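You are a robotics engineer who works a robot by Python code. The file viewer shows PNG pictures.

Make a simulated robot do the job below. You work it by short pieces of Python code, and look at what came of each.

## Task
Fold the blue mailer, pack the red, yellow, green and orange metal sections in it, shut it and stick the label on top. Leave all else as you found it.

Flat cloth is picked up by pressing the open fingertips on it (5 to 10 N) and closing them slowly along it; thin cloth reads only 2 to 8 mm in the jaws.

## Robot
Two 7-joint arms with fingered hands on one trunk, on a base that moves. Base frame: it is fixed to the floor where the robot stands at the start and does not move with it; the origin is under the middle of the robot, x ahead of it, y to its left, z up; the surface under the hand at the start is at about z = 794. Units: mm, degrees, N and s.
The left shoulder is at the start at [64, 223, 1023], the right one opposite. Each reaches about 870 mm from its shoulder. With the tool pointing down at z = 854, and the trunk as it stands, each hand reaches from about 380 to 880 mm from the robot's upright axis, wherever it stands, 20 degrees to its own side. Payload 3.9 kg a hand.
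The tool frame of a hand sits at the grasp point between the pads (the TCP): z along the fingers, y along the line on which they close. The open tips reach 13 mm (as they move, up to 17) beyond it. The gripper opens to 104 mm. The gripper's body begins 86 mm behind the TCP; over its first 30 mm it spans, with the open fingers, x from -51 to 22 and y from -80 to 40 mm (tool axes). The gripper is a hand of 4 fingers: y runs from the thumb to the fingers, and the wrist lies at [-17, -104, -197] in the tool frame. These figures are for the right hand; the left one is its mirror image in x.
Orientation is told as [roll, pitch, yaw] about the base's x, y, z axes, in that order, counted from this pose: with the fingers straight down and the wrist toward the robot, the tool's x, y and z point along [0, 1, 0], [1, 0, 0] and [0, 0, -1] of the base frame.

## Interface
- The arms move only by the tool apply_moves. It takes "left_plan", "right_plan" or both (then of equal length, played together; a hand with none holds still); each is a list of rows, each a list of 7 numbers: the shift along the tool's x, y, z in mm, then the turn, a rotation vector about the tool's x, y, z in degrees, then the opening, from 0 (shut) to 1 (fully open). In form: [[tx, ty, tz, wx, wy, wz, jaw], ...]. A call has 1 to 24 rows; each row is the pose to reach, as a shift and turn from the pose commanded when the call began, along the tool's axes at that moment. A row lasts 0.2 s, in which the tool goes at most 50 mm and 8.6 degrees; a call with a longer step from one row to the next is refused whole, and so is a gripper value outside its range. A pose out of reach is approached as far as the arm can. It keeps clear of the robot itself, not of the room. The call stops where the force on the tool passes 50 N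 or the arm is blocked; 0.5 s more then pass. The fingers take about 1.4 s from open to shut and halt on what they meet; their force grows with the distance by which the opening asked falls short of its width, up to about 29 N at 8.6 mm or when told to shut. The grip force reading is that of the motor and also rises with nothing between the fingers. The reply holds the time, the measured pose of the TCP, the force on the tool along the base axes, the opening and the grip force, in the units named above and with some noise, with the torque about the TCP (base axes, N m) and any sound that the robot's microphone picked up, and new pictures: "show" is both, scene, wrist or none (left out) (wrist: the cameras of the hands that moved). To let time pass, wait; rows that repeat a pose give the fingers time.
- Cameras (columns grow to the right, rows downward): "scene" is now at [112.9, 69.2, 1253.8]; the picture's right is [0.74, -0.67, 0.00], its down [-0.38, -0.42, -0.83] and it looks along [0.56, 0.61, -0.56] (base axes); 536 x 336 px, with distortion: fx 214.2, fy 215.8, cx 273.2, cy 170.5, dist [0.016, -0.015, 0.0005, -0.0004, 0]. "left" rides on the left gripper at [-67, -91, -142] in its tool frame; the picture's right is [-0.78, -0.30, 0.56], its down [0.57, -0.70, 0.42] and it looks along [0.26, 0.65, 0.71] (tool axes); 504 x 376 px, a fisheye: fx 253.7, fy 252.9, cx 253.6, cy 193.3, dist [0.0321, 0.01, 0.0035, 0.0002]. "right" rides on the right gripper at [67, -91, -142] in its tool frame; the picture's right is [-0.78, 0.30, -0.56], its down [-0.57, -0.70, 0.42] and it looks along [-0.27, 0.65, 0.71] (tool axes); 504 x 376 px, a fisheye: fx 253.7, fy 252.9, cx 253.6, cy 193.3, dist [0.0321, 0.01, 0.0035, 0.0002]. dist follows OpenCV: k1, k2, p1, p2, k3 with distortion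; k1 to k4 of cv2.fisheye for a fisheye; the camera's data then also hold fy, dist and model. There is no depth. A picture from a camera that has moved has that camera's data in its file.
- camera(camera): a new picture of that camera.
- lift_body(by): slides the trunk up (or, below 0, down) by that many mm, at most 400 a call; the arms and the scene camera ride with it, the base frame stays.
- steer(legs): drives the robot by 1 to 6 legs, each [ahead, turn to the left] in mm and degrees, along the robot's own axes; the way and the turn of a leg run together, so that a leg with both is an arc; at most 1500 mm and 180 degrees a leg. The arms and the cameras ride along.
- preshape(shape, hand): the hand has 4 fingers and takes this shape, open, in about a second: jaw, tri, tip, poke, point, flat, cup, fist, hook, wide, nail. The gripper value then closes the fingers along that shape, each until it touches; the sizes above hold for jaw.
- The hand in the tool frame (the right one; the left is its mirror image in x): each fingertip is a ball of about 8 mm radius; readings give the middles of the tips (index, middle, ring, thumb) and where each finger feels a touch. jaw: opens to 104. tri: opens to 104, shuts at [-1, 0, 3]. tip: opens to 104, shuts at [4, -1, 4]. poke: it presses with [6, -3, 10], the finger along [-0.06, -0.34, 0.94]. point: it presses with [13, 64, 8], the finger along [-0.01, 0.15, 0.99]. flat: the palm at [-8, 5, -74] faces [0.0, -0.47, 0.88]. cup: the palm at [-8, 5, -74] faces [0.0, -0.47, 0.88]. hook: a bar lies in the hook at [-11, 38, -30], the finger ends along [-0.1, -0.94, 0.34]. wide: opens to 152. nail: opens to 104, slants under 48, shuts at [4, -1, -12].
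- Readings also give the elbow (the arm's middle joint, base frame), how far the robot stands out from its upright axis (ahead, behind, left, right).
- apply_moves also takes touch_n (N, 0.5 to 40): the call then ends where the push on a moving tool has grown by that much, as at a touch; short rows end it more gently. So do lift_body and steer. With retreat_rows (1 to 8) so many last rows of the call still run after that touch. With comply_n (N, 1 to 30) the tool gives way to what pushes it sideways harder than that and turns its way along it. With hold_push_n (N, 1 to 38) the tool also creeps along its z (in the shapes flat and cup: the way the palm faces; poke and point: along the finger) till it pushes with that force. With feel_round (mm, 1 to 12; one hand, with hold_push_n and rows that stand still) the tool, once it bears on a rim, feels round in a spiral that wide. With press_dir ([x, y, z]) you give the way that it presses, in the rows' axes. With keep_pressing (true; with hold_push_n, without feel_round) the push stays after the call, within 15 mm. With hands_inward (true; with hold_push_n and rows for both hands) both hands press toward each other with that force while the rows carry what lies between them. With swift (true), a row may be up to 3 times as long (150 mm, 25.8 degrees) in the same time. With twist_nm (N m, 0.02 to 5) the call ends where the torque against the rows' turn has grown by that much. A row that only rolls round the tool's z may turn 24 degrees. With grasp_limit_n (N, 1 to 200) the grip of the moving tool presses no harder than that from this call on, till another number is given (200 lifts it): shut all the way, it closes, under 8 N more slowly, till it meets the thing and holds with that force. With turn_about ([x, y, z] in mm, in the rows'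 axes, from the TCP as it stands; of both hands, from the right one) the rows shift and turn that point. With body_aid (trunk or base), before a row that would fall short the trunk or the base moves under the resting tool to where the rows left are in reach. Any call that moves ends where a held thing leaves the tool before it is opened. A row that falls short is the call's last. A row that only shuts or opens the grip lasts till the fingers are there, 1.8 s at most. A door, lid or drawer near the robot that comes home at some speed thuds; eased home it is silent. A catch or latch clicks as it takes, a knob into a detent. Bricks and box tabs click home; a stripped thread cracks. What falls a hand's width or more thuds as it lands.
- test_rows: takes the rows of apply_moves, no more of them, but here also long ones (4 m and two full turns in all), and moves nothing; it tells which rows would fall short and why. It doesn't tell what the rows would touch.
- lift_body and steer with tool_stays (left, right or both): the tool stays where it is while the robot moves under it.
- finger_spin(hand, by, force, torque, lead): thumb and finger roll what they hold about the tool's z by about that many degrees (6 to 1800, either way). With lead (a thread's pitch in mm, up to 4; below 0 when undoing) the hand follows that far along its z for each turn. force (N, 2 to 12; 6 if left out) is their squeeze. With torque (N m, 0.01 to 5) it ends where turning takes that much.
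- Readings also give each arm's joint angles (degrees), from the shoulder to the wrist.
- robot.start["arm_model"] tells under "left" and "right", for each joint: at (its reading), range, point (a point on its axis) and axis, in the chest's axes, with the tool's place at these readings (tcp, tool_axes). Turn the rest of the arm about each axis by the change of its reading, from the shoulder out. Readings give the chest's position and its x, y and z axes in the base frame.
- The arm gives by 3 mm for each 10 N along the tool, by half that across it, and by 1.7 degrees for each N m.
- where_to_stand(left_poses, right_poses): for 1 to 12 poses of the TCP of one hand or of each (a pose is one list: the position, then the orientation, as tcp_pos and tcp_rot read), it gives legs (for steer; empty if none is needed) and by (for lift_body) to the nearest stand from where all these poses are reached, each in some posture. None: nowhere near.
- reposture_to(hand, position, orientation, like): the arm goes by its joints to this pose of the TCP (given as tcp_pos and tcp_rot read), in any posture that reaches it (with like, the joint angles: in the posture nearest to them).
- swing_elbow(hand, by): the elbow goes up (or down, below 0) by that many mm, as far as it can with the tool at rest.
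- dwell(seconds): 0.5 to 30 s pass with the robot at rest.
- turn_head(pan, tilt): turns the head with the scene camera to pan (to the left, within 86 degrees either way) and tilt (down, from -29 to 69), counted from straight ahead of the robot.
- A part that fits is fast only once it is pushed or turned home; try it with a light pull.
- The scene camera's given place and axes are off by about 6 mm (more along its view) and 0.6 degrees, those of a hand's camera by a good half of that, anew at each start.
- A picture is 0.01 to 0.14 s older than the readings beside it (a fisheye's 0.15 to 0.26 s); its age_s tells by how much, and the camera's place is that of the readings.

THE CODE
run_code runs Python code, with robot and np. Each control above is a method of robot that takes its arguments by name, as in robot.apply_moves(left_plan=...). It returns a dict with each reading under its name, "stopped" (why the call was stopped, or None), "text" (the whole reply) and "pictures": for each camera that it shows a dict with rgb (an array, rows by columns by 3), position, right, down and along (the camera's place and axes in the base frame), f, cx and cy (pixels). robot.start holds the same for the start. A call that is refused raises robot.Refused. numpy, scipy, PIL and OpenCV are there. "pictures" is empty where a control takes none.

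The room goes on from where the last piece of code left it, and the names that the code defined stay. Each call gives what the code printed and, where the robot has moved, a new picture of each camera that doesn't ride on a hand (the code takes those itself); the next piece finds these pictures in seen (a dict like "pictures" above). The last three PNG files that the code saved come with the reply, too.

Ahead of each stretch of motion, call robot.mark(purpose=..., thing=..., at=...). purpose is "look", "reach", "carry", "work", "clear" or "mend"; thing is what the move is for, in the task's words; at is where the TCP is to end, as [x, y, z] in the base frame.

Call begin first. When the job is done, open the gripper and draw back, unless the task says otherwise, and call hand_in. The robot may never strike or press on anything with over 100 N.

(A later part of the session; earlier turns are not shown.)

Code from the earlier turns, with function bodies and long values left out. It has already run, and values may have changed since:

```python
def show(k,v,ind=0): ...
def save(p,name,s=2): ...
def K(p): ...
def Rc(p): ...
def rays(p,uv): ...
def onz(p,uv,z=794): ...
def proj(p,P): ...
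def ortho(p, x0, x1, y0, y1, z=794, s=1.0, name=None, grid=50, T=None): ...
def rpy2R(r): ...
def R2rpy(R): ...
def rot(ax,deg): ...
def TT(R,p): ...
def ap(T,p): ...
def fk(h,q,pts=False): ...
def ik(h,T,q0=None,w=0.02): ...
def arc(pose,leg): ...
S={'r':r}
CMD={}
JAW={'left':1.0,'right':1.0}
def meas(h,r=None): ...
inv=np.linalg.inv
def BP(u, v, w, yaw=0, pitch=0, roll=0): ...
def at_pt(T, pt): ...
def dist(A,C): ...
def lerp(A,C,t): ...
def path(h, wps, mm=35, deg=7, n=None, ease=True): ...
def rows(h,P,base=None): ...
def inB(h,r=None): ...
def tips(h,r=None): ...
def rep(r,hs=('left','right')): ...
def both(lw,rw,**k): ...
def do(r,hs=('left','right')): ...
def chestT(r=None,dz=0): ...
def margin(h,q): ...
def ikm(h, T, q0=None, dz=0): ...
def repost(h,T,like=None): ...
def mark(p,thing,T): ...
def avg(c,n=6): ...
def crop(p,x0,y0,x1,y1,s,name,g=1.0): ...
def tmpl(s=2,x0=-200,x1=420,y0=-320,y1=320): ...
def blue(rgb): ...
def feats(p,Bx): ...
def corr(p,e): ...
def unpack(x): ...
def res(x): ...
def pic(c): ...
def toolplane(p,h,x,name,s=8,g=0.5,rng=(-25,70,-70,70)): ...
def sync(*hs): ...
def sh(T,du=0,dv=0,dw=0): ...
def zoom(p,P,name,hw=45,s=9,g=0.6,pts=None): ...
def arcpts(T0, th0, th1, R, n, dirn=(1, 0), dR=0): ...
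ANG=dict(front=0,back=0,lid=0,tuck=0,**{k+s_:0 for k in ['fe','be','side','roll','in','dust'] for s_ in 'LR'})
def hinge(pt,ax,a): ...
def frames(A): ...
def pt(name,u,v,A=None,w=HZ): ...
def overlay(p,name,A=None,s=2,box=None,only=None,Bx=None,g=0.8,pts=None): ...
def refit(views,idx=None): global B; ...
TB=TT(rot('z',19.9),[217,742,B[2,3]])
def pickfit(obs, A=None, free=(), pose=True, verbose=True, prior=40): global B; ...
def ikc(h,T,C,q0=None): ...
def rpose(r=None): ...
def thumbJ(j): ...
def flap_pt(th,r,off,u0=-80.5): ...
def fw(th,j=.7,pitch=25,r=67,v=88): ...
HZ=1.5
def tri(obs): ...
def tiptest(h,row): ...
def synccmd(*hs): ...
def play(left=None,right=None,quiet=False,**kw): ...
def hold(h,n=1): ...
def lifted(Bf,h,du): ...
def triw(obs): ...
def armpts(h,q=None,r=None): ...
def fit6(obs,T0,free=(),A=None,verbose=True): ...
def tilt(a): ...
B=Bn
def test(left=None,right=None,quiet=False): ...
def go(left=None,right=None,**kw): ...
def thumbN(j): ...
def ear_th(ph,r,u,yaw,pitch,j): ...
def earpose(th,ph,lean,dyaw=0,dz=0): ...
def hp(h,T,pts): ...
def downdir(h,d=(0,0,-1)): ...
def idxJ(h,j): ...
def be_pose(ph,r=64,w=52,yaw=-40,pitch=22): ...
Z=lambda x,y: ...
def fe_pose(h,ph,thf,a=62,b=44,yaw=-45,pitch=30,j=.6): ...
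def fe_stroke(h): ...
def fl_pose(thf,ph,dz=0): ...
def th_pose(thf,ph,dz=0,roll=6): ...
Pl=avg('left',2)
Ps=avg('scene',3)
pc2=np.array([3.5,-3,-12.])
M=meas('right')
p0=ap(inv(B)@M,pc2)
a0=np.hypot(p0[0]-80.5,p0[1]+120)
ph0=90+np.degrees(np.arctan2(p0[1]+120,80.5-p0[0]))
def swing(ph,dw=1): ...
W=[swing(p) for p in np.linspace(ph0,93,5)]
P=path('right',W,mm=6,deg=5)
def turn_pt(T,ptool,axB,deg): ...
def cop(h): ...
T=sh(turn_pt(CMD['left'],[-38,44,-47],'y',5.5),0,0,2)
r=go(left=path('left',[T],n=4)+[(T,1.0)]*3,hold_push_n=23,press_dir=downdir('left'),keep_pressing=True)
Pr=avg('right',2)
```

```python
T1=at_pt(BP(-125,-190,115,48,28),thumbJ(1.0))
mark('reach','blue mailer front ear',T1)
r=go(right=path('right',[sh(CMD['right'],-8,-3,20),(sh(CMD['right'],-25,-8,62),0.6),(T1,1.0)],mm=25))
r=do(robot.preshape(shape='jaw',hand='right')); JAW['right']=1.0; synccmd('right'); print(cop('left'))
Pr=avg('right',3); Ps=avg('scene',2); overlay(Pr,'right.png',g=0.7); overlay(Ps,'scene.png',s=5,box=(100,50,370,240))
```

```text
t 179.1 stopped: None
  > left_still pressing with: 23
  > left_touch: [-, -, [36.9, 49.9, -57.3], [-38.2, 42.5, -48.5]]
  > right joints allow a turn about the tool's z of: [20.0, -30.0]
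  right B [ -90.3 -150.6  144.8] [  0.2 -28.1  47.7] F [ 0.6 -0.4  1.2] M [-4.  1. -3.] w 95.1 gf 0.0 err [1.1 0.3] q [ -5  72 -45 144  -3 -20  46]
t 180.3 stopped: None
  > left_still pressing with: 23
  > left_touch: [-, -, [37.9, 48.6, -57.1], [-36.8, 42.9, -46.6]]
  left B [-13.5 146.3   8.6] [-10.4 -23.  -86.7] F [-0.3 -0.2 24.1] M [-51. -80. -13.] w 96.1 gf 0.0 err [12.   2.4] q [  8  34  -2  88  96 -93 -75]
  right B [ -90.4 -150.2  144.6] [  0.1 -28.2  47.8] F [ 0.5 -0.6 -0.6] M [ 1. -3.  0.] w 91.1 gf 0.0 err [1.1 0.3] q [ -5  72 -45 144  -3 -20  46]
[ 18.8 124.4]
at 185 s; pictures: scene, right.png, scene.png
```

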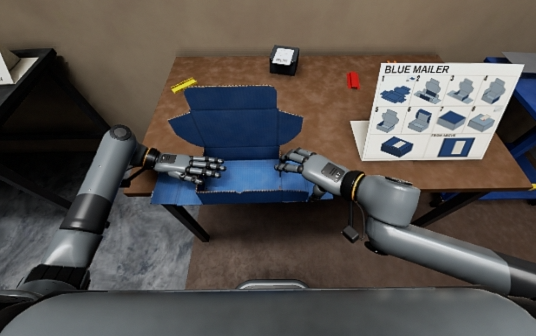

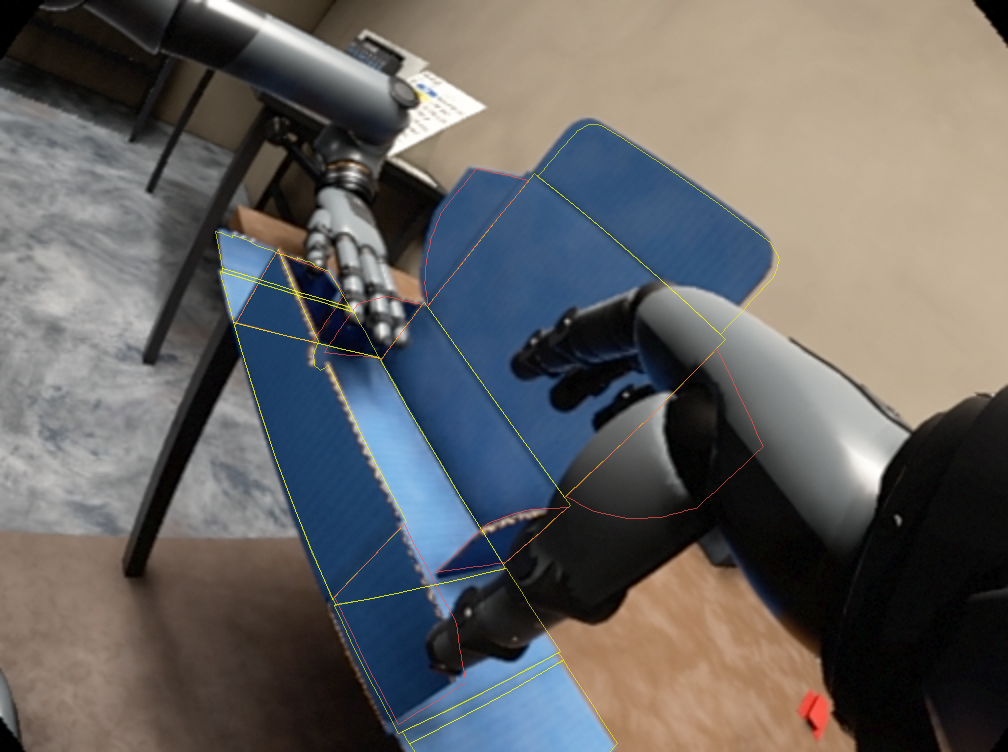

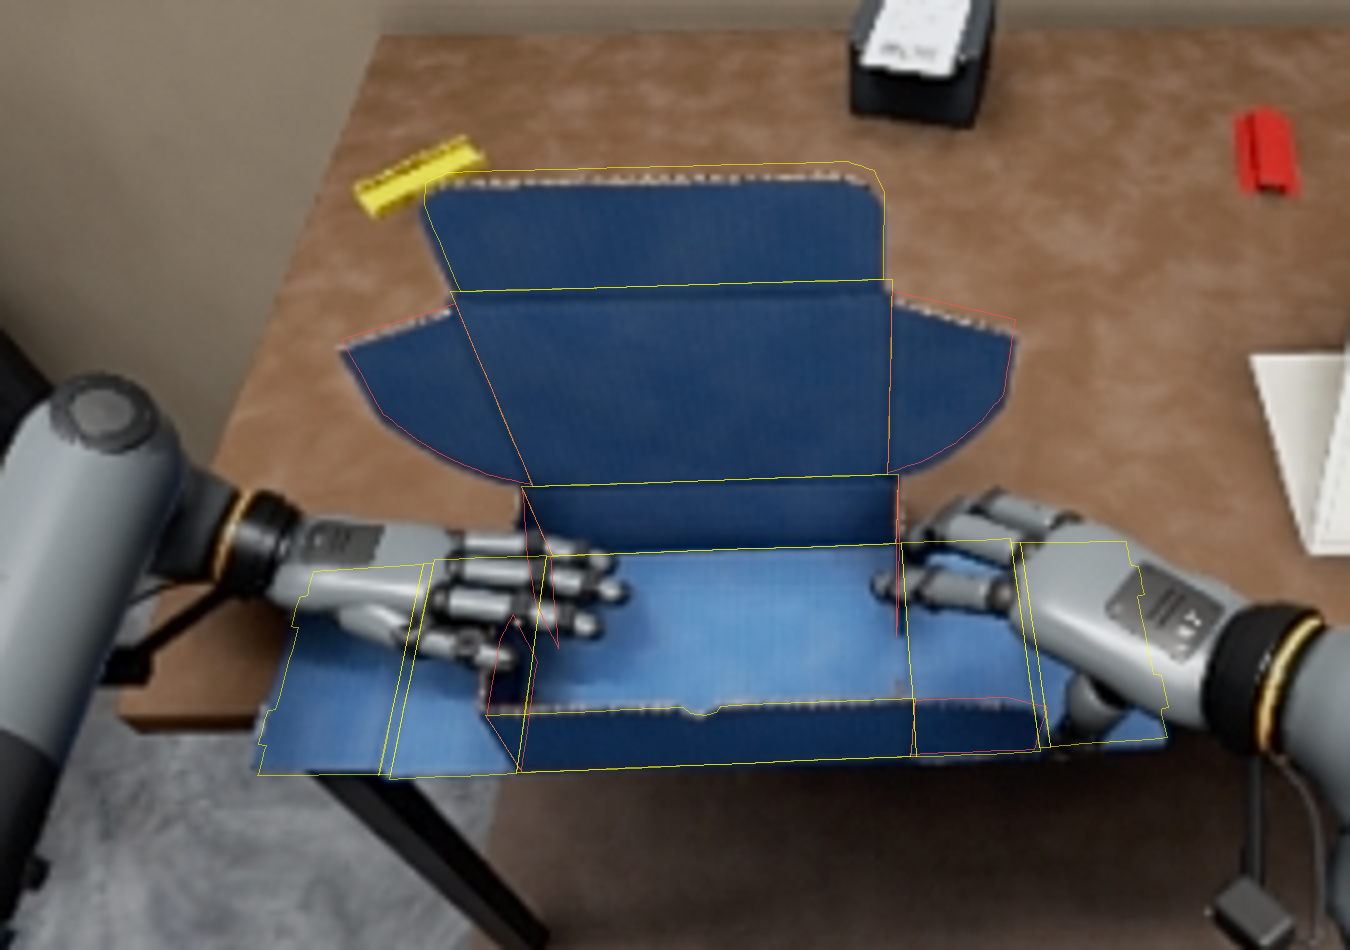

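```python
Z=lambda x,y:(x+500,y+250)
ob=[(Ps,5,Z(251,768),'inL',-75,282),(Ps,5,Z(1166,745),'inR',-75,-282),(Ps,5,Z(337,346),'dustL',286,180),(Ps,5,Z(1018,336),'dustR',286,-180),(Ps,5,Z(701,717),'front',-146.5,0),
(Pr,2,(437,576),'beR',83.5,-197),(Pr,2,(216,231),'inL',-75,282),(Pr,2,(406,527),'front',-157,-120),(Pr,2,(332,604),'sideR',-81,-123),(Pr,2,(400,737),'sideR',-81,-201),(Pr,2,(560,650),'sideR',81,-201),(Pr,2,(470,167),'dustL',286,180)]
pickfit(ob,free=['front','back','beR','lid'])
def fe_stroke(h,end=98): return [fe_pose(h,p,91,a=63,b=48,yaw=np.interp(p,[0,end],[-50,-72]),pitch=28,j=.62) for p in np.linspace(0,end,11)]
W=fe_stroke('right'); W=[(sh(W[0][0],-22,-4,22),.7),sh(W[0][0],-9,0,0)]+W
P=path('right',W,mm=12); test(right=P)
```

```text
pickfit [-0.1 -1.3 -0.1] {'front': np.float64(90.5), 'back': np.float64(89.9), 'beR': np.float64(91.5), 'lid': np.float64(4.1)} [ 1.7  1.2  0.5 -1.3  0.7  1.   0.3 -0.9  1.  -0.2  0.1 -0.  -0.   0.3 -0.2 -2.   0.7  0.7 -1.  -0.8  0.2  1.2  0.7 -1.2]
test 18 ['every row is in reach']
at 187 s; pictures: scene
```

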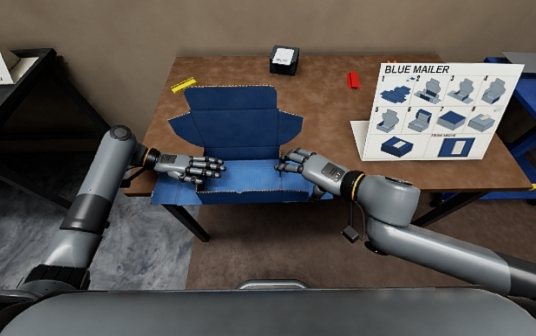

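```python
mark('work','blue mailer front ear',W[-1][0])
r=go(right=P+[P[-1]]); rep(r,('left',))
Pr=avg('right',2); ANG.update(feR=97); overlay(Pr,'o2.png',g=0.7)
T2=at_pt(BP(-75,-300,45,72,28),thumbJ(.62))
mark('reach','blue mailer side wall',T2)
r=go(right=path('right',[sh(CMD['right'],0,-25,3),T2],mm=25)); rep(r,('left',))
Pr=avg('right',3); overlay(Pr,'right.png',g=0.7)
ortho(Pr,-140,100,-340,-80,z=0,s=4,name='o3.png',grid=20,T=B)
```

```text
t 192.4 stopped: None
  > left_still pressing with: 23
  > left_touch: [-, -, [37.0, 48.3, -57.7], [-33.8, 43.3, -48.0]]
  > right_touch: [-, -, -, [3.7, -34.6, 6.6]]
  > right joints allow a turn about the tool's z of: [140.0, -280.0]
  right B [ -5.8 -89.   68.8] [ -0.  -27.9  72.1] F [-0.  -1.4 -0.1] M [-4.  4.  1.] w 63.7 gf 0.1 err [1.6 0.1] q [ 48  62 -88 111  12   7  44]
t 192.4 stopped: None
  > left_still pressing with: 23
  > left_touch: [-, -, [37.0, 48.3, -57.7], [-33.8, 43.3, -48.0]]
  > right_touch: [-, -, -, [3.7, -34.6, 6.6]]
  > right joints allow a turn about the tool's z of: [140.0, -280.0]
  left B [-14.  147.3   7.3] [-10.6 -22.9 -86.3] F [-1.2 -0.5 23.5] M [-50. -79.  -8.] w 96.1 gf 0.0 err [10.7  2.2] q [  8  34  -2  88  96 -93 -75]
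t 194.9 stopped: None
  > left_still pressing with: 23
  > left_touch: [-, -, [37.3, 47.4, -57.3], [-33.3, 42.9, -48.0]]
  > right joints allow a turn about the tool's z of: [30.0, -260.0]
  right B [ -63.9 -267.2   66.9] [ -0.1 -28.2  72. ] F [-0.4 -0.4 -0.6] M [3. 1. 3.] w 63.7 gf 0.0 err [0.4 0.2] q [ 37  89 -88 115  10  31  37]
t 194.9 stopped: None
  > left_still pressing with: 23
  > left_touch: [-, -, [37.3, 47.4, -57.3], [-33.3, 42.9, -48.0]]
  > right joints allow a turn about the tool's z of: [30.0, -260.0]
  left B [-14.2 147.3   7.6] [-10.9 -22.9 -86.1] F [-1.9 -1.  24.6] M [-51. -53.  -7.] w 96.1 gf 0.0 err [10.9  1.9] q [  8  34  -2  88  96 -94 -75]
at 195 s; pictures: scene, o2.png, right.png, o3.png
```

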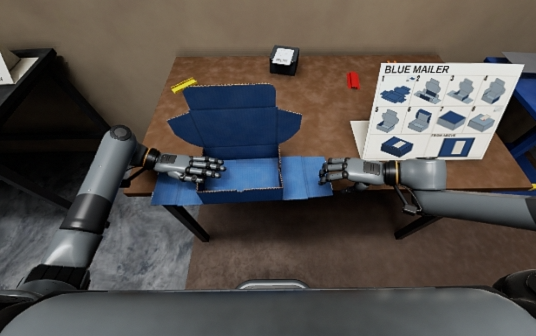

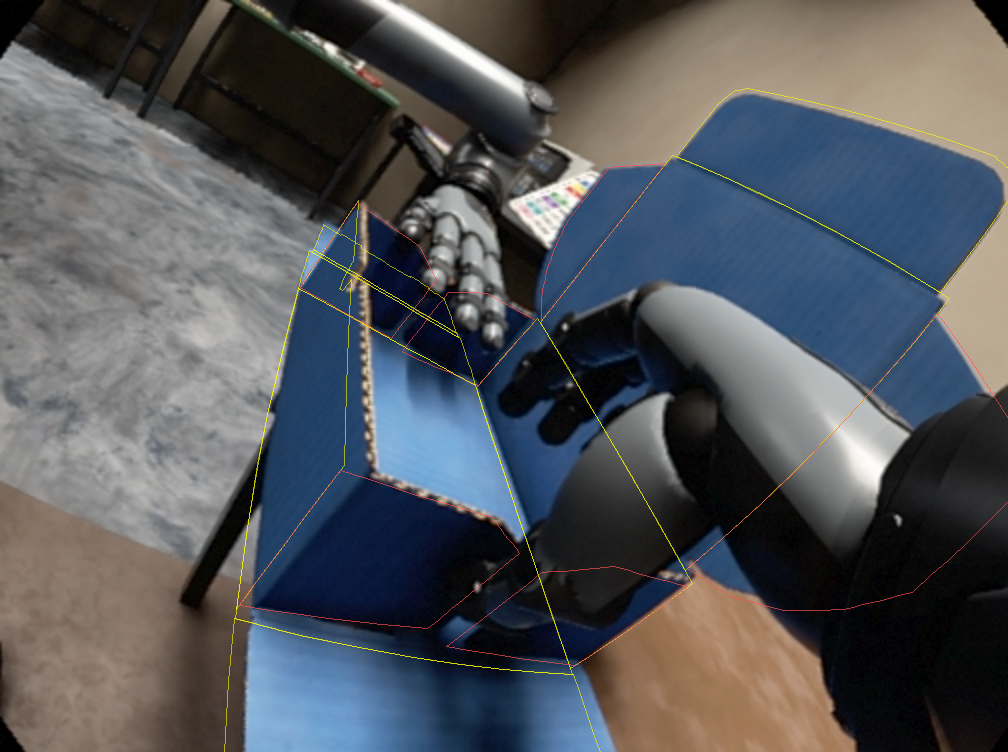

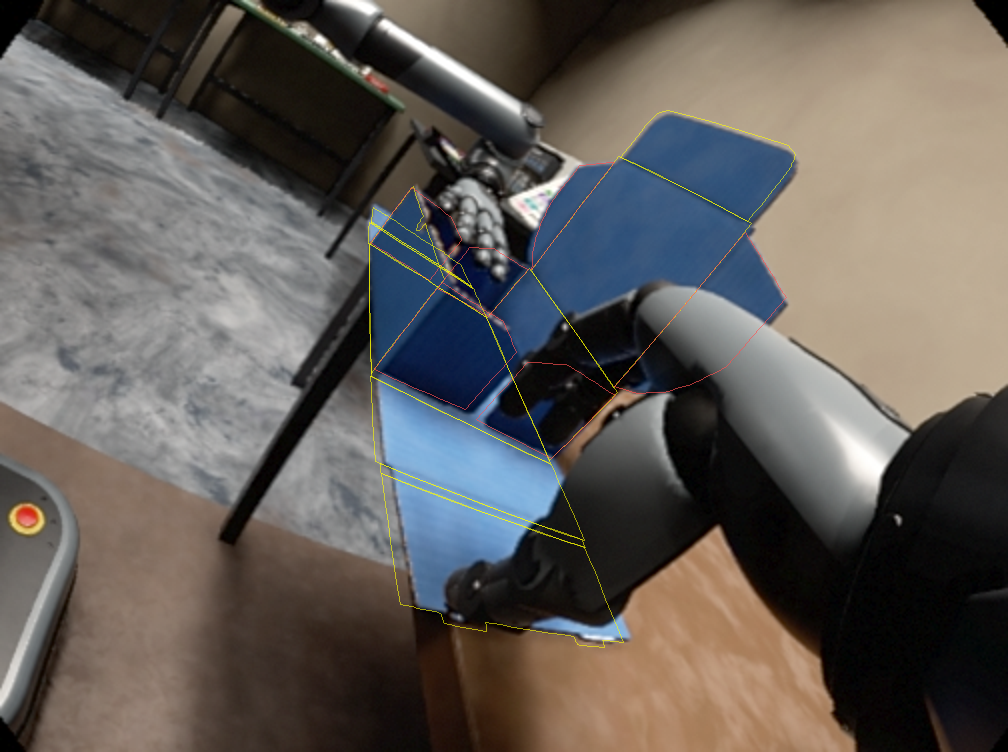

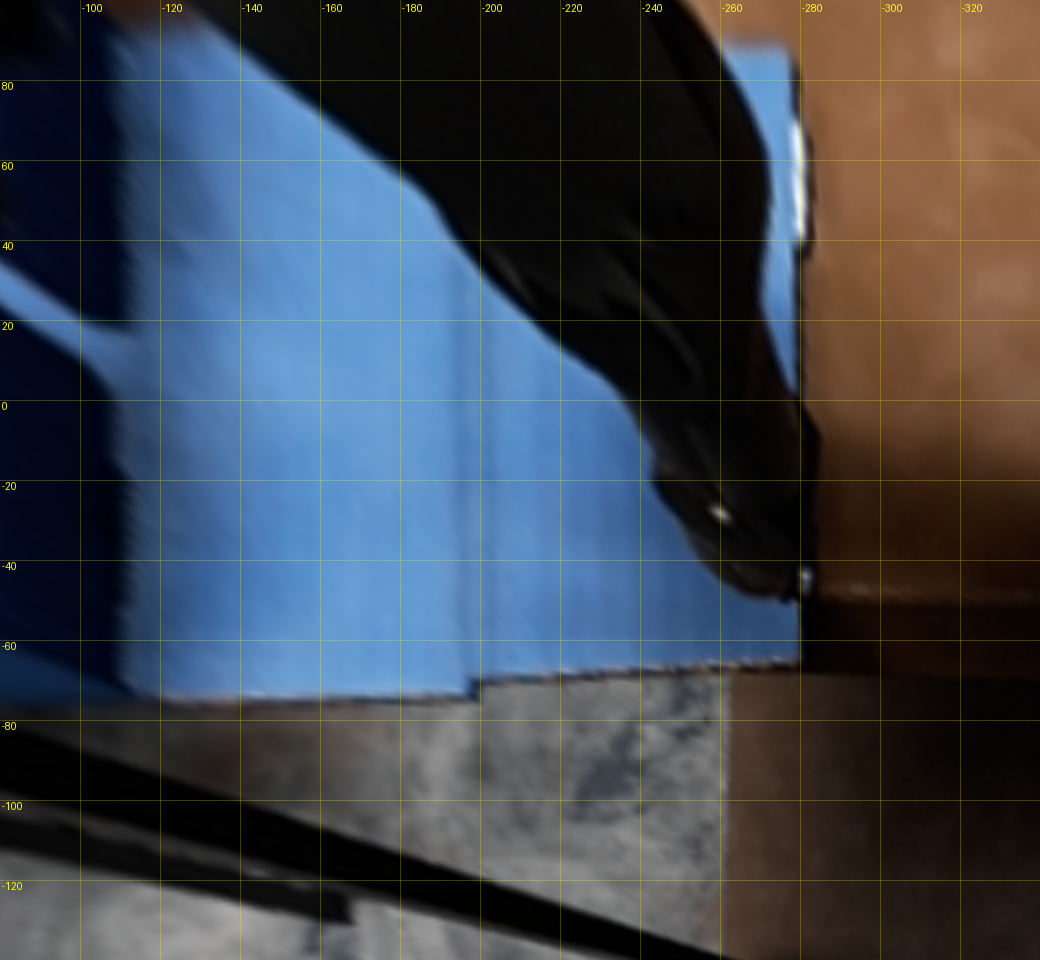

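```python
Ps=avg('scene',3)
def opx(p,u,v,w=0): return tuple(proj(p,ap(B,[u,v,w]))[0])
ob=[(Pr,1,opx(Pr,-66,-279),'inR',-75,-282),(Pr,1,opx(Pr,88,-277),'inR',75,-282),(Pr,1,opx(Pr,-74,-198),'sideR',-81,-201),(Pr,2,(372,206),'inL',-75,282),(Pr,2,(447,285),'front',-157,-120),(Pr,2,(470,411),'feR',-83.5,-197),(Pr,2,(487,422),'beR',83.5,-197),(Pr,2,(787,302),'dustR',286,-180),(Pr,2,(579,166),'dustL',286,180)]
edge=ap(B,[[-49.5,-285,0],[-50.5,-335,0]])
pickfit(ob,free=['feR','beR','lid'])
print('edge',ap(inv(B),edge),ap(inv(TB),edge))
print(ap(inv(TB),armpts('right')[0]))
overlay(Ps,'scene.png',s=4,box=(100,50,500,260)); overlay(Pr,'right.png')
```

```text
pickfit [3.7 2.6 0.9] {'feR': np.float64(96.2), 'beR': np.float64(88.0), 'lid': np.float64(3.2)} [ 0.1  0.4 -1.1 -0.1  0.6  0.   0.1  0.1  1.8 -1.   0.2 -0.1 -2.4  0.9  0.  -0.2  0.3  0. ]
edge [[ -57.5 -286.8    0. ]
 [ -59.2 -336.8    0. ]] [[ -12.2 -667.5    0. ]
 [ -12.1 -717.5    0. ]]
[[-372.5 -622.3  423.2]
 [-360.9 -690.6  427.1]
 [-345.3 -776.   430.7]
 [-291.  -972.6  415.5]
 [-226.6 -945.6  326.5]
 [ -64.9 -832.9  189.9]
 [ -50.4 -785.1  166.7]]
at 195 s; pictures: scene.png, right.png
```

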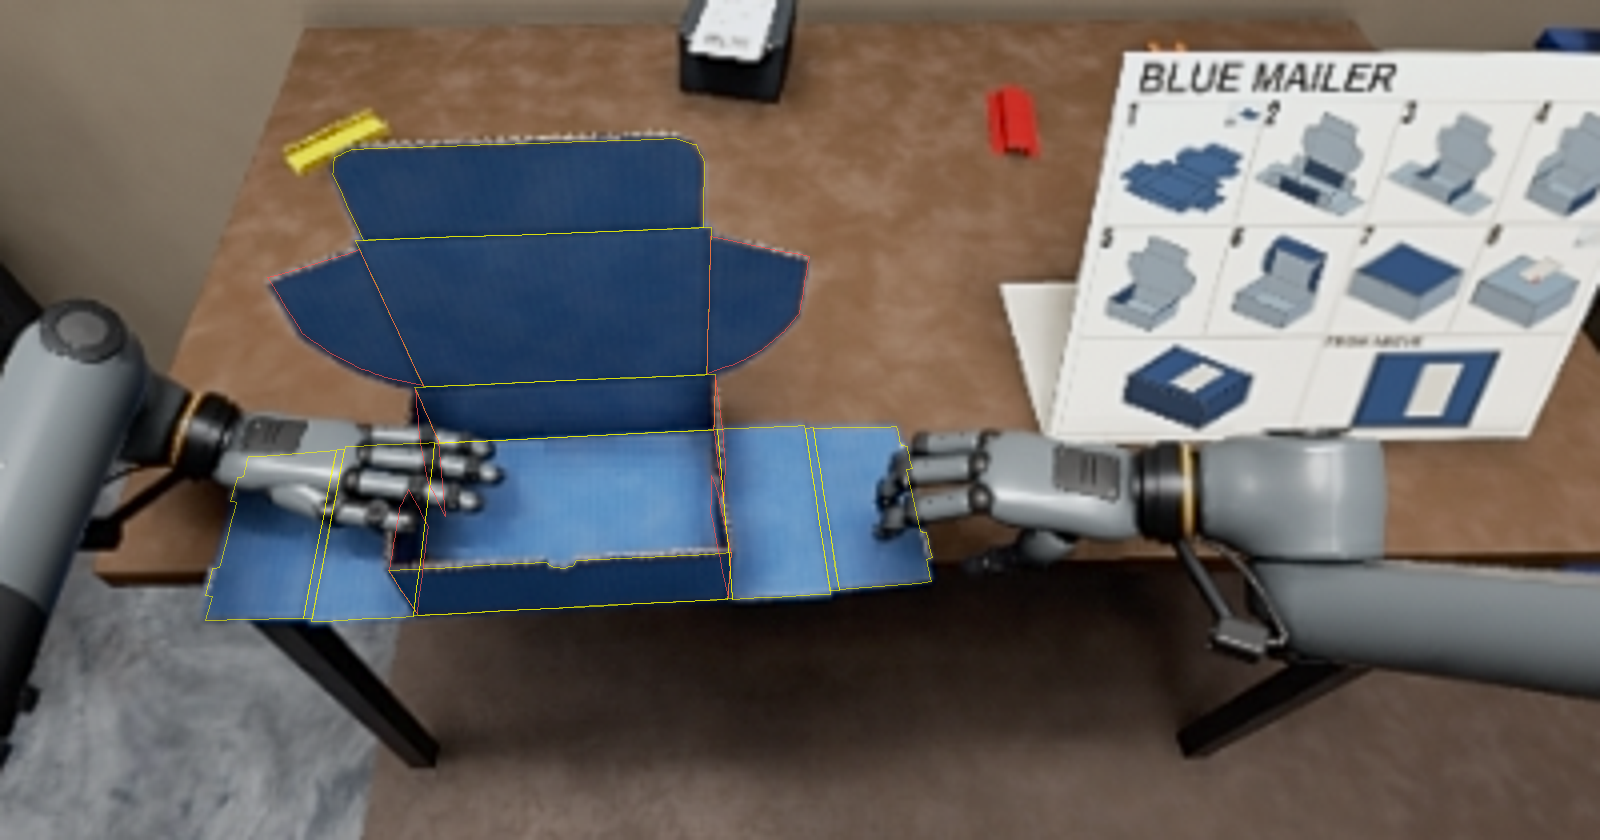

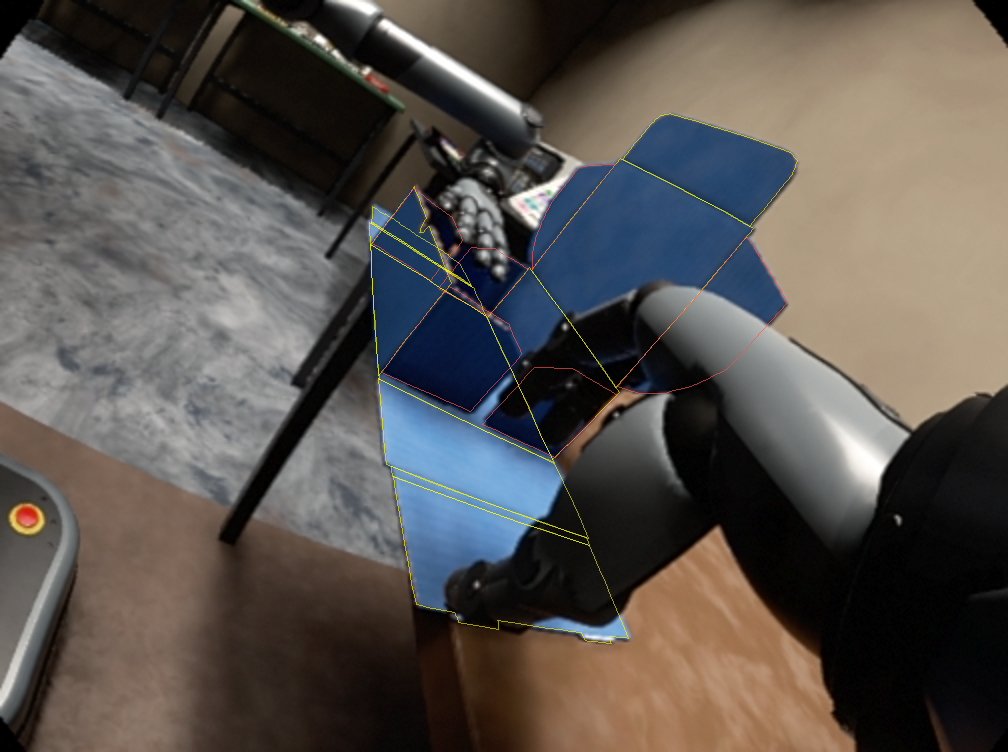

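```python
def side_pt(h,th,be,r,u,off=10):
    g=1 if h=='left' else -1; s_='L' if g>0 else 'R'
    return pt('in'+s_,u,g*(208+r),dict(ANG,**{'side'+s_:th,'roll'+s_:be/2,'in'+s_:be/2}),w=HZ-off)
def side_th(h,th,be,r,u,yaw=68,pitch=30,j=.62,off=10):
    g=1 if h=='left' else -1
    return (at_pt(BP(*side_pt(h,th,be,r,u,off),-g*yaw,pitch),thumbJ(j)),j)
j=.62
W=[at_pt(BP(-82,-302,0,68,30),thumbJ(j)),at_pt(BP(-78,-296,-17,68,30),thumbJ(j)),at_pt(BP(-70.5,-273,-17,68,30),thumbJ(j))]
W+=[side_th('right',t,0,np.interp(t,[0,25,80],[65,64,46]),np.interp(t,[0,9,30],[-70.5,-70.5,-55])) for t in range(0,46,5)]
mark('work','blue mailer side wall',W[-1][0])
P=path('right',W,mm=14); r=go(right=P+[P[-1]]*2); rep(r,('left',)); print(tips('right'))
Pr=avg('right',2); Ps=pic('scene'); ANG.update(sideR=44); overlay(Pr,'right.png',g=0.7); overlay(Ps,'scene.png',s=4,box=(100,50,500,260))
```

```text
t 199.4 stopped: None
  > left_mean force: [-1.37, 1.02, 24.17]
  > left_still pressing with: 23
  > left_touch: [-, -, [37.4, 46.0, -58.7], [-33.7, 43.6, -47.4]]
  > right_mean force: [-0.07, -1.42, -0.34]
  > right_touch: [-, -, -, [2.0, -33.8, 1.2]]
  > right joints allow a turn about the tool's z of: [150.0, -270.0]
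  right B [ -42.5 -200.2  116.8] [ -0.1 -29.9  68.1] F [-1.7 -0.4 -0.7] M [-0.  2.  1.] w 63.9 gf 0.0 err [0.9 0.2] q [ 42  86 -84 123  15  18  40]
t 199.4 stopped: None
  > left_mean force: [-1.37, 1.02, 24.17]
  > left_still pressing with: 23
  > left_touch: [-, -, [37.4, 46.0, -58.7], [-33.7, 43.6, -47.4]]
  > right_mean force: [-0.07, -1.42, -0.34]
  > right_touch: [-, -, -, [2.0, -33.8, 1.2]]
  > right joints allow a turn about the tool's z of: [150.0, -270.0]
  left B [-15.2 145.4   7.2] [-10.9 -23.  -87.1] F [-0.4  1.8 23.9] M [-55. -62.  -3.] w 96.1 gf 0.0 err [10.6  2. ] q [  8  34  -2  88  96 -93 -75]
[[ -38.5 -162.   133.2]
 [ -18.8 -169.9  133.3]
 [   1.2 -180.1  136.7]
 [ -56.  -230.7   93.5]]
at 199 s; pictures: scene, right.png, scene.png
```

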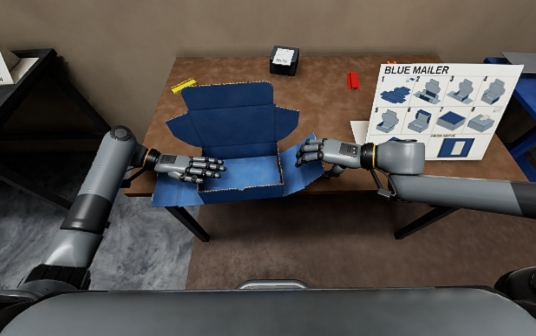

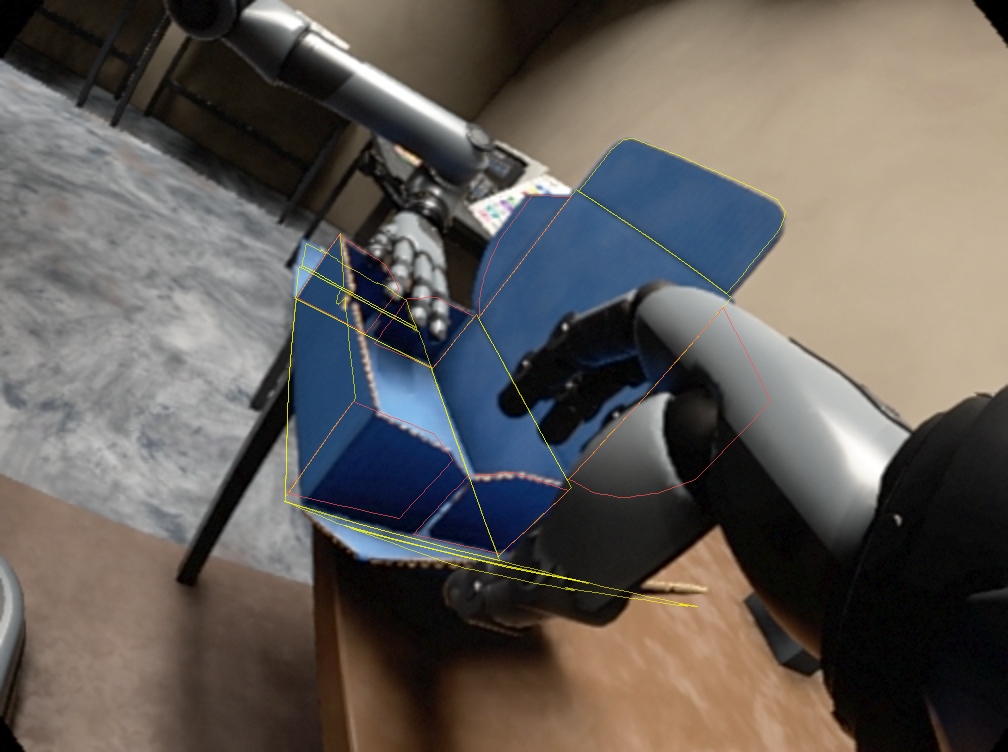

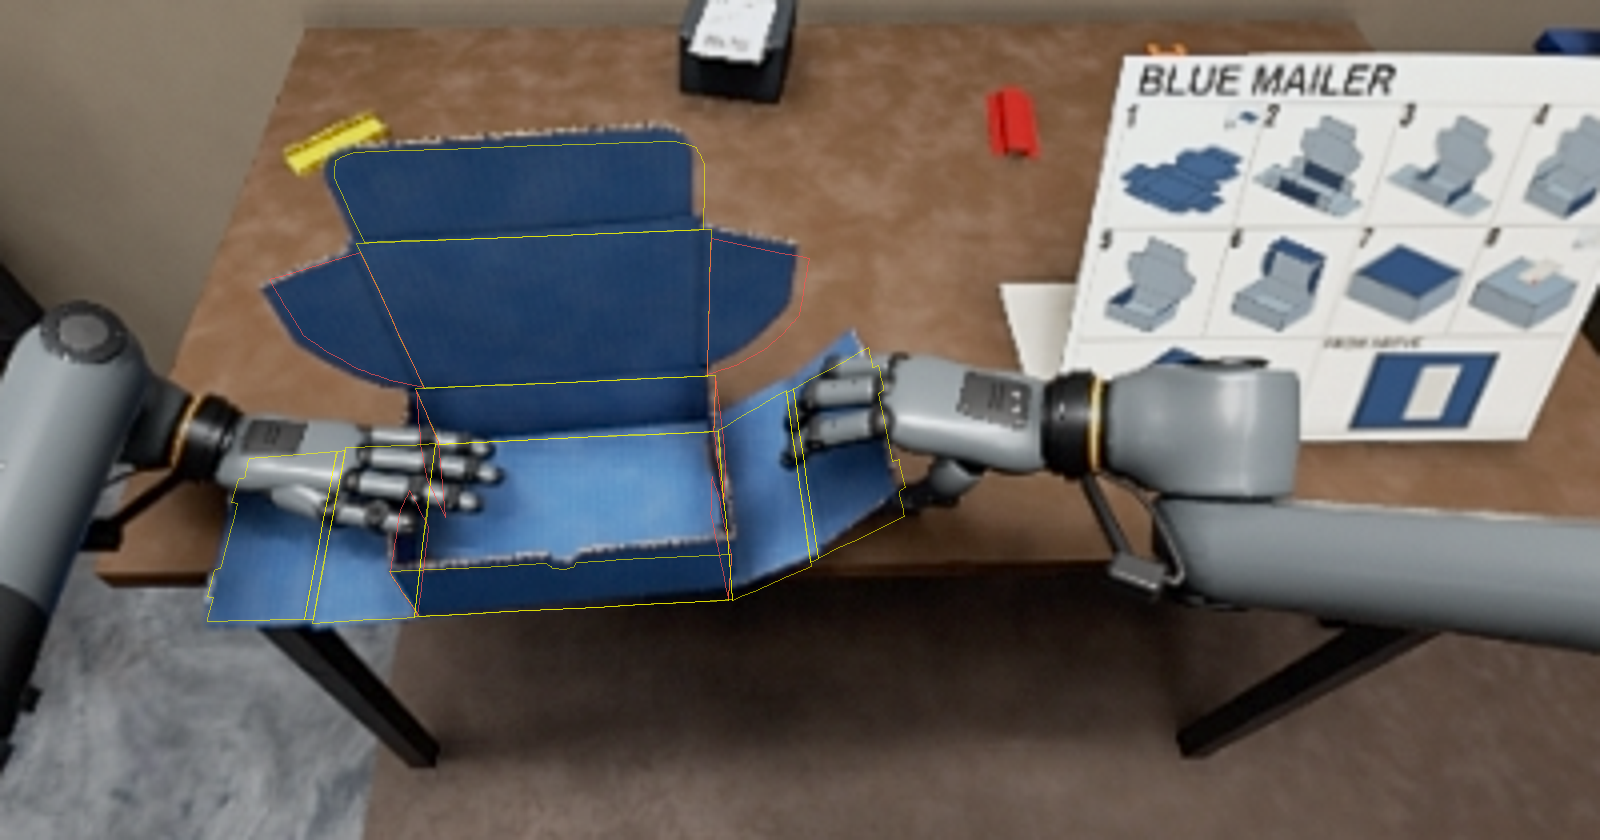

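```python
Z=lambda x,y:(x+400,y+200)
ob=[(Ps,4,Z(208,627),'inL',-75,282),(Ps,4,Z(261,287),'dustL',286,180),(Ps,4,Z(798,243),'dustR',286,-180),(Ps,4,Z(853,329),'inR',75,-282),(Ps,4,Z(563,563),'front',-146.5,0),
(Pr,2,(377,412),'front',-157,-120),(Pr,2,(362,561),'inR',-75,-282),(Pr,2,(707,590),'inR',75,-282),(Pr,2,(528,195),'dustL',286,180),(Pr,2,(304,512),'sideR',-81,-123.75),(Pr,2,(302,240),'inL',-75,282)]
T6,A6=fit6(ob,B,free=['sideR','inR','lid'])
pickfit(ob,free=['sideR','inR','lid']); print(tips('right'),tips('left'),cop('left'))
overlay(Pr,'right.png',g=0.7)
```

```text
fit6 [11.2 -6.4  9.1] [ -2.1 -10.1  -1.2] {'sideR': np.float64(71.8), 'inR': np.float64(-67.3), 'lid': np.float64(-2.2)} [  5.   -5.6  -1.2  -3.4   4.7   1.    1.6   6.4   1.1   2.2 -15.9  -6.4  15.3   3.  -10.8  -3.3   3.4  -7.6  -2.7   0.2   5.8  10.7]
pickfit [ 1.1 -5.6 -1. ] {'sideR': np.float64(75.3), 'inR': np.float64(-66.7), 'lid': np.float64(5.7)} [  1.5  -3.5   4.5  -1.6   5.5   5.9  -0.9   9.    1.5   1.1 -11.7  -4.7  26.   -1.8 -24.6   7.9   2.7   0.8 -10.8  -3.1   4.2   3.2]
[[ -36.8 -157.2  133.2]
 [ -16.9 -164.6  133.3]
 [   3.3 -174.5  136.7]
 [ -53.  -226.1   93.5]] [[-26.2  73.1  68.7]
 [  1.8  60.9  63.2]
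 [ 29.4  70.5  60. ]
 [-44.4 116.5  78. ]] [  4.4 132.3]
at 199 s; pictures: right.png
```

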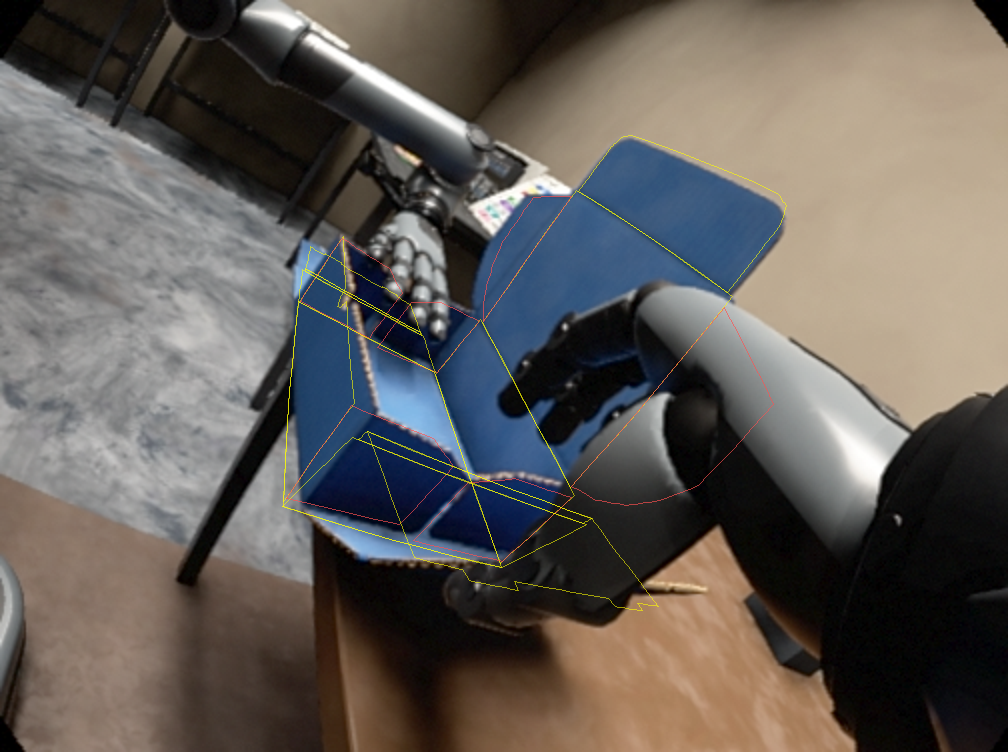

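```python
ob[6]=(Pr,2,(362,561),'rollR',-79,-204)
ANG.update(sideR=38,inR=12,rollR=0,lid=3)
T6,A6=fit6(ob,B,free=['sideR','inR','lid'])
pickfit(ob,free=['sideR','inR','lid']); print(tips('right'),tips('left'),cop('left'))
overlay(Pr,'right.png',g=0.7); overlay(Pr,'o2.png',g=0.7,Bx=T6,A=A6)
```

```text
fit6 [ 5.3  6.2 -0.4] [-0.2 -0.3  3.4] {'sideR': np.float64(36.4), 'inR': np.float64(20.4), 'lid': np.float64(3.5)} [ 0.4  0.2  0.3 -0.9  0.6  0.6  0.1  0.3  1.  -0.3 -1.4 -0.8  2.2  0.3 -1.2 -0.   0.4 -0.9 -0.5 -0.5 -0.1  1.3]
pickfit [4.7 5.8 3.4] {'sideR': np.float64(36.6), 'inR': np.float64(20.8), 'lid': np.float64(3.8)} [ 0.2  0.2  0.6 -1.   0.9  0.8  0.   0.3  1.2 -0.4 -1.2 -0.8  2.3  0.3 -1.4  0.   0.6 -1.1 -0.7 -0.7 -0.   0.6]
[[ -51.1 -160.2  133.2]
 [ -31.7 -168.9  133.3]
 [ -12.2 -179.9  136.7]
 [ -71.4 -228.1   93.5]] [[-26.9  69.   68.7]
 [  0.4  55.2  63.2]
 [ 28.5  63.1  60. ]
 [-42.5 113.4  78. ]] [  7.2 126.3]
at 199 s; pictures: right.png, o2.png
```

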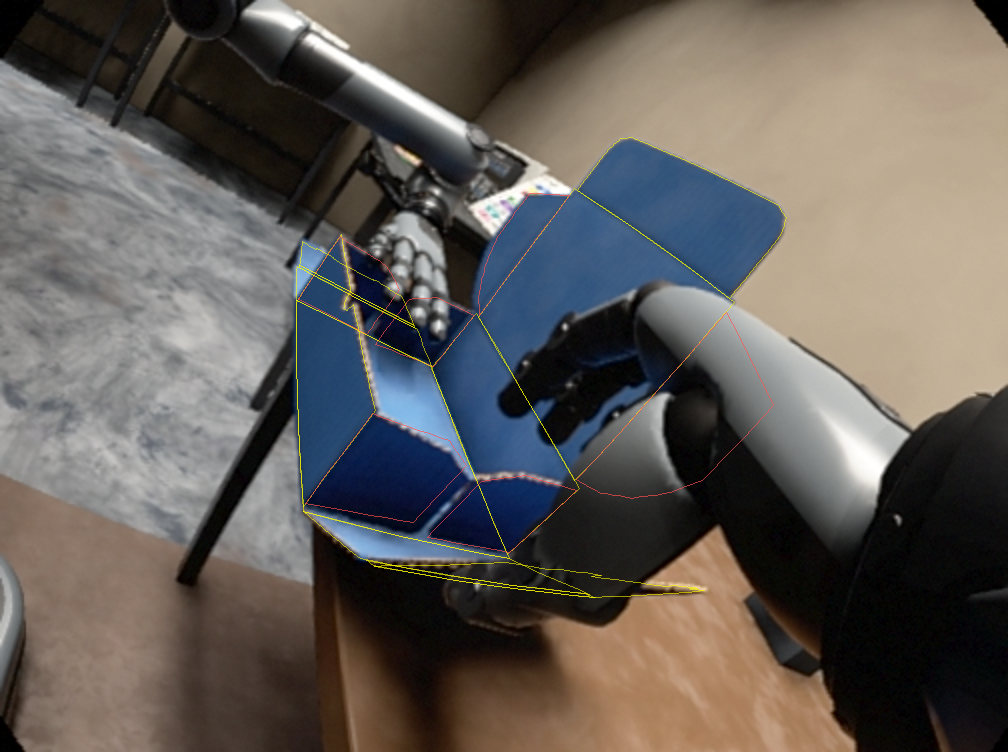

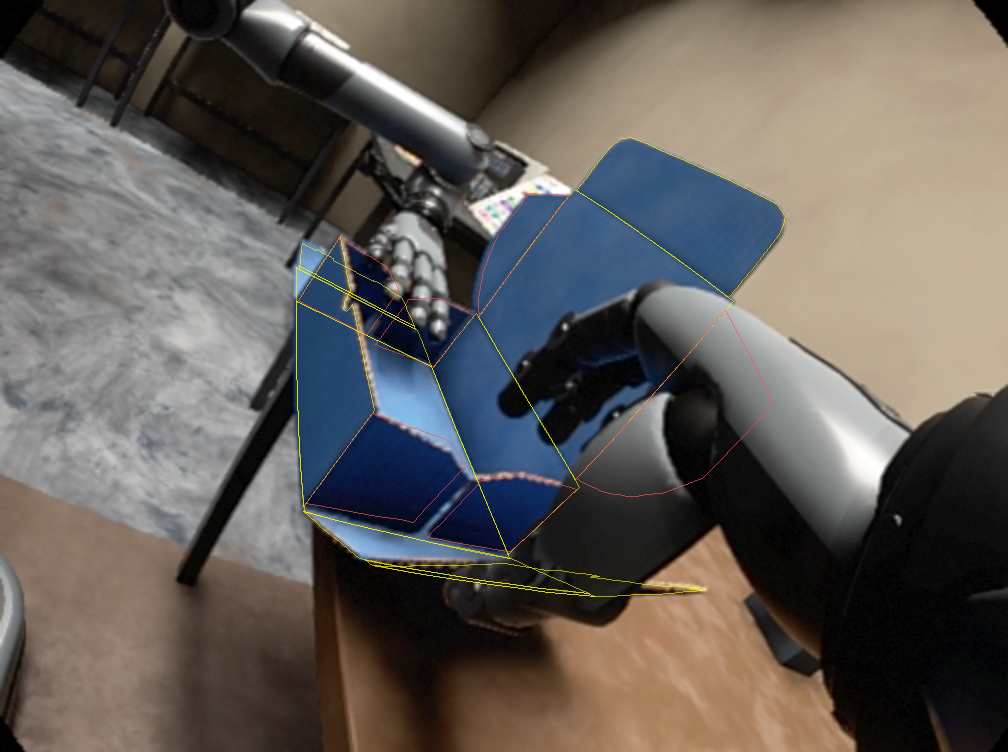

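```python
print(side_pt('right',36.6,20.8,55,-71))
yaw0=inB('right')[1][2]
W=[side_th('right',t,b,r_,-70,yaw=y) for t,b,r_,y in zip(np.linspace(42,91,9),np.linspace(23,55,9),np.linspace(55,52,9),np.linspace(yaw0,72,9))]
W+=[side_th('right',91,b,52,-70,yaw=72,pitch=p) for b,p in zip([62,69,76],[28,26,24])]
mark('work','blue mailer side wall',W[-1][0])
P=path('right',W,mm=12); r=go(right=P+[P[-1]]*2); rep(r,('left',)); print(tips('right'))
Pr=avg('right',2); Ps=avg('scene',2); ANG.update(sideR=90,rollR=38,inR=38); overlay(Pr,'right.png',g=0.7); overlay(Ps,'scene.png',s=5,box=(130,50,400,240))
```

```text
[ -71.  -228.6   93.6]
t 203.9 stopped: None
  > left_mean force: [1.4, 5.8, 23.78]
  > left_still pressing with: 23
  > left_touch: [-, -, [34.8, 21.1, -74.8], [-29.0, 13.1, -63.0]]
  > right_mean force: [2.57, -15.29, 3.76]
  > right_touch: [-, -, -, [2.1, -36.3, 5.7]]
  > right joints allow a turn about the tool's z of: [130.0, -220.0]
  right B [-58.3 -40.2 124.9] [ -0.2 -23.3  72. ] F [ -4.1 -15.8   4. ] M [-47.  13.   4.] w 64.2 gf 0.1 err [4.9 0.7] q [ 62  63 -96 124  16  -5  48]
t 203.9 stopped: None
  > left_mean force: [1.4, 5.8, 23.78]
  > left_still pressing with: 23
  > left_touch: [-, -, [34.8, 21.1, -74.8], [-29.0, 13.1, -63.0]]
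  > right_mean force: [2.57, -15.29, 3.76]
  > right_touch: [-, -, -, [2.1, -36.3, 5.7]]
  > right joints allow a turn about the tool's z of: [130.0, -220.0]
  left B [-15.8 147.7   7.6] [-11.9 -21.8 -88.3] F [ 4.3  4.3 24.5] M [-5. 16.  1.] w 96.1 gf 0.0 err [10.8  0.6] q [  8  34  -2  88  95 -93 -74]
[[-56.4  -0.3 137. ]
 [-36.2  -6.8 137.1]
 [-15.4 -15.3 140.7]
 [-70.5 -73.9 105.6]]
at 204 s; pictures: scene, right.png, scene.png
```

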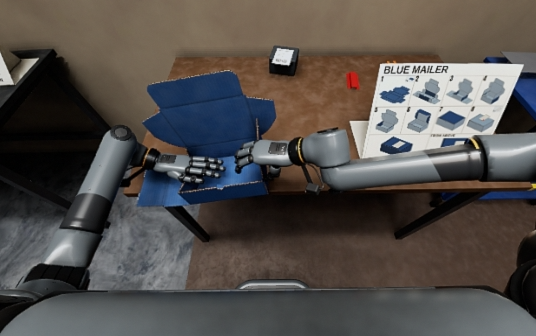

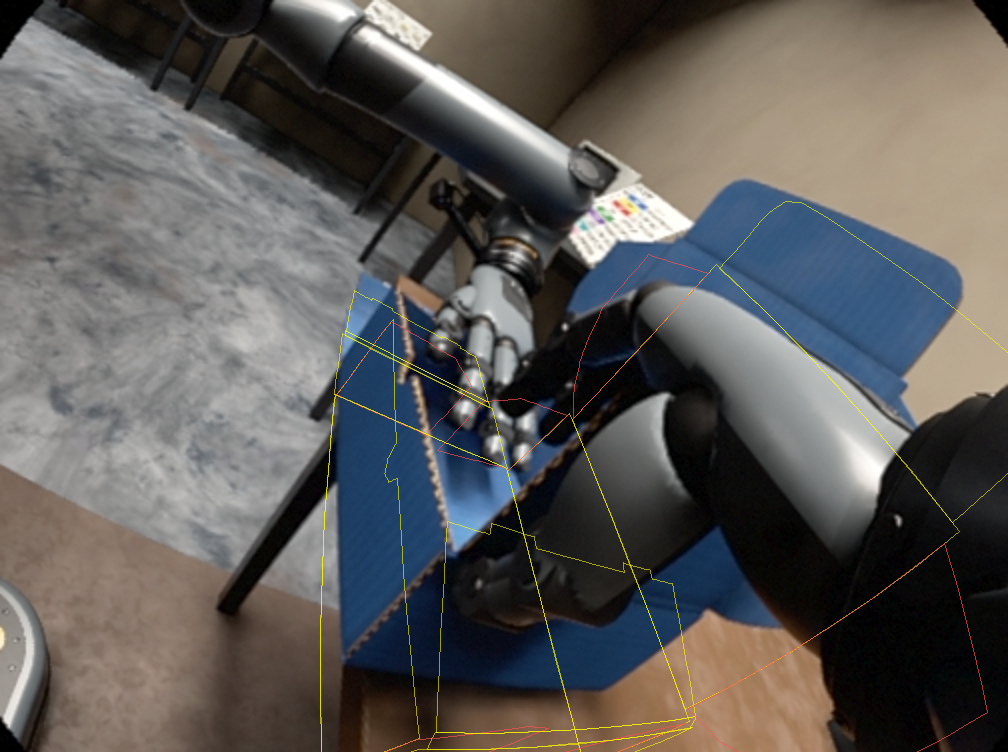

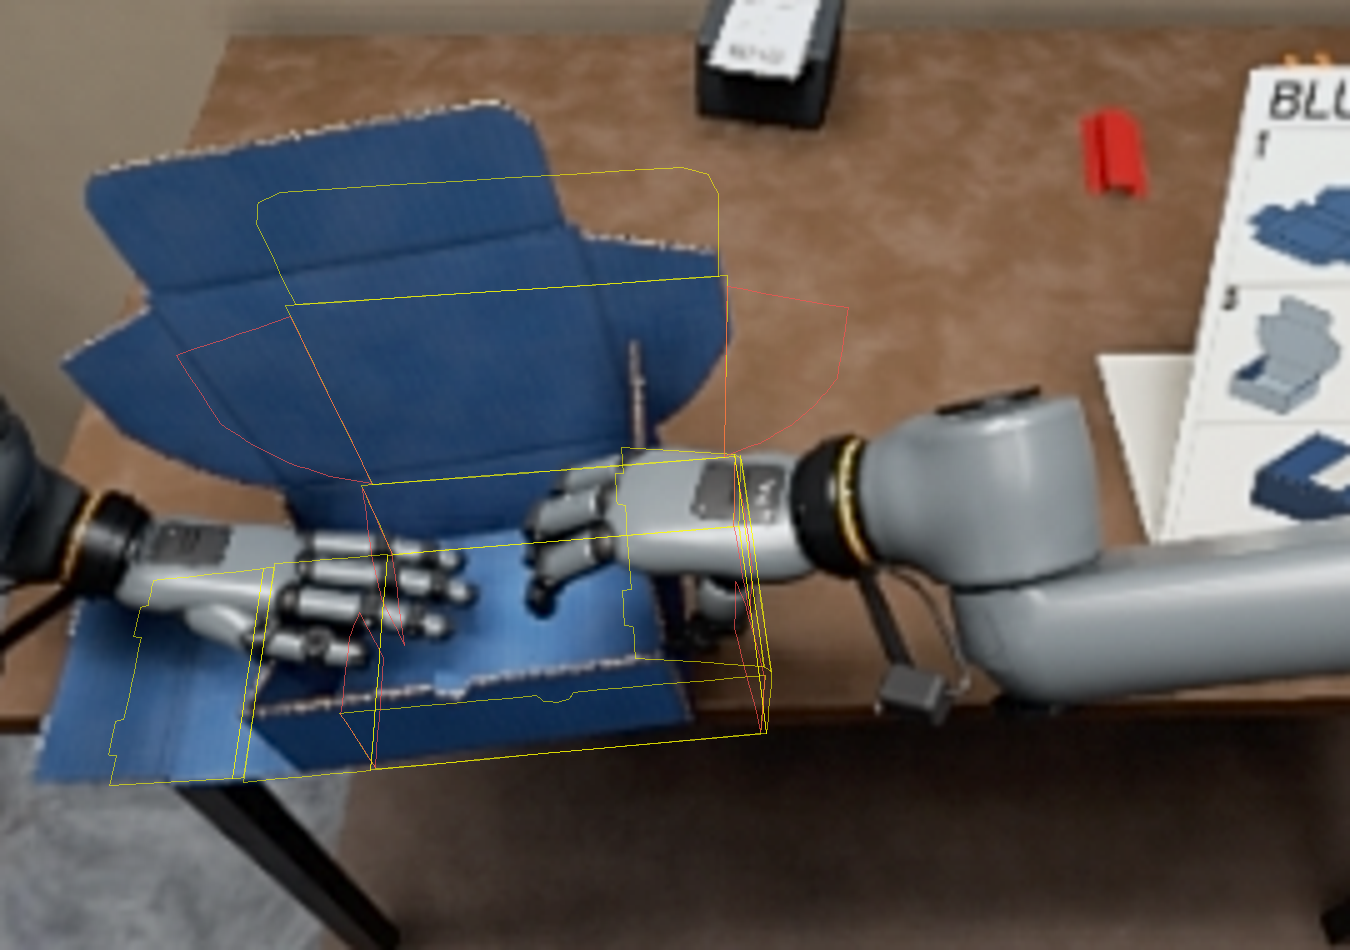

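```python
Pl=avg('left',3); Pr=avg('right',3); Ps=avg('scene',5)
crop(Pl,0,0,504,376,3,'left.png',0.6); crop(Pr,140,60,500,370,4,'right.png',0.55); crop(Ps,210,90,300,210,9,'scene.png',0.6)
```

```text
at 204 s; pictures: left.png, right.png, scene.png
```

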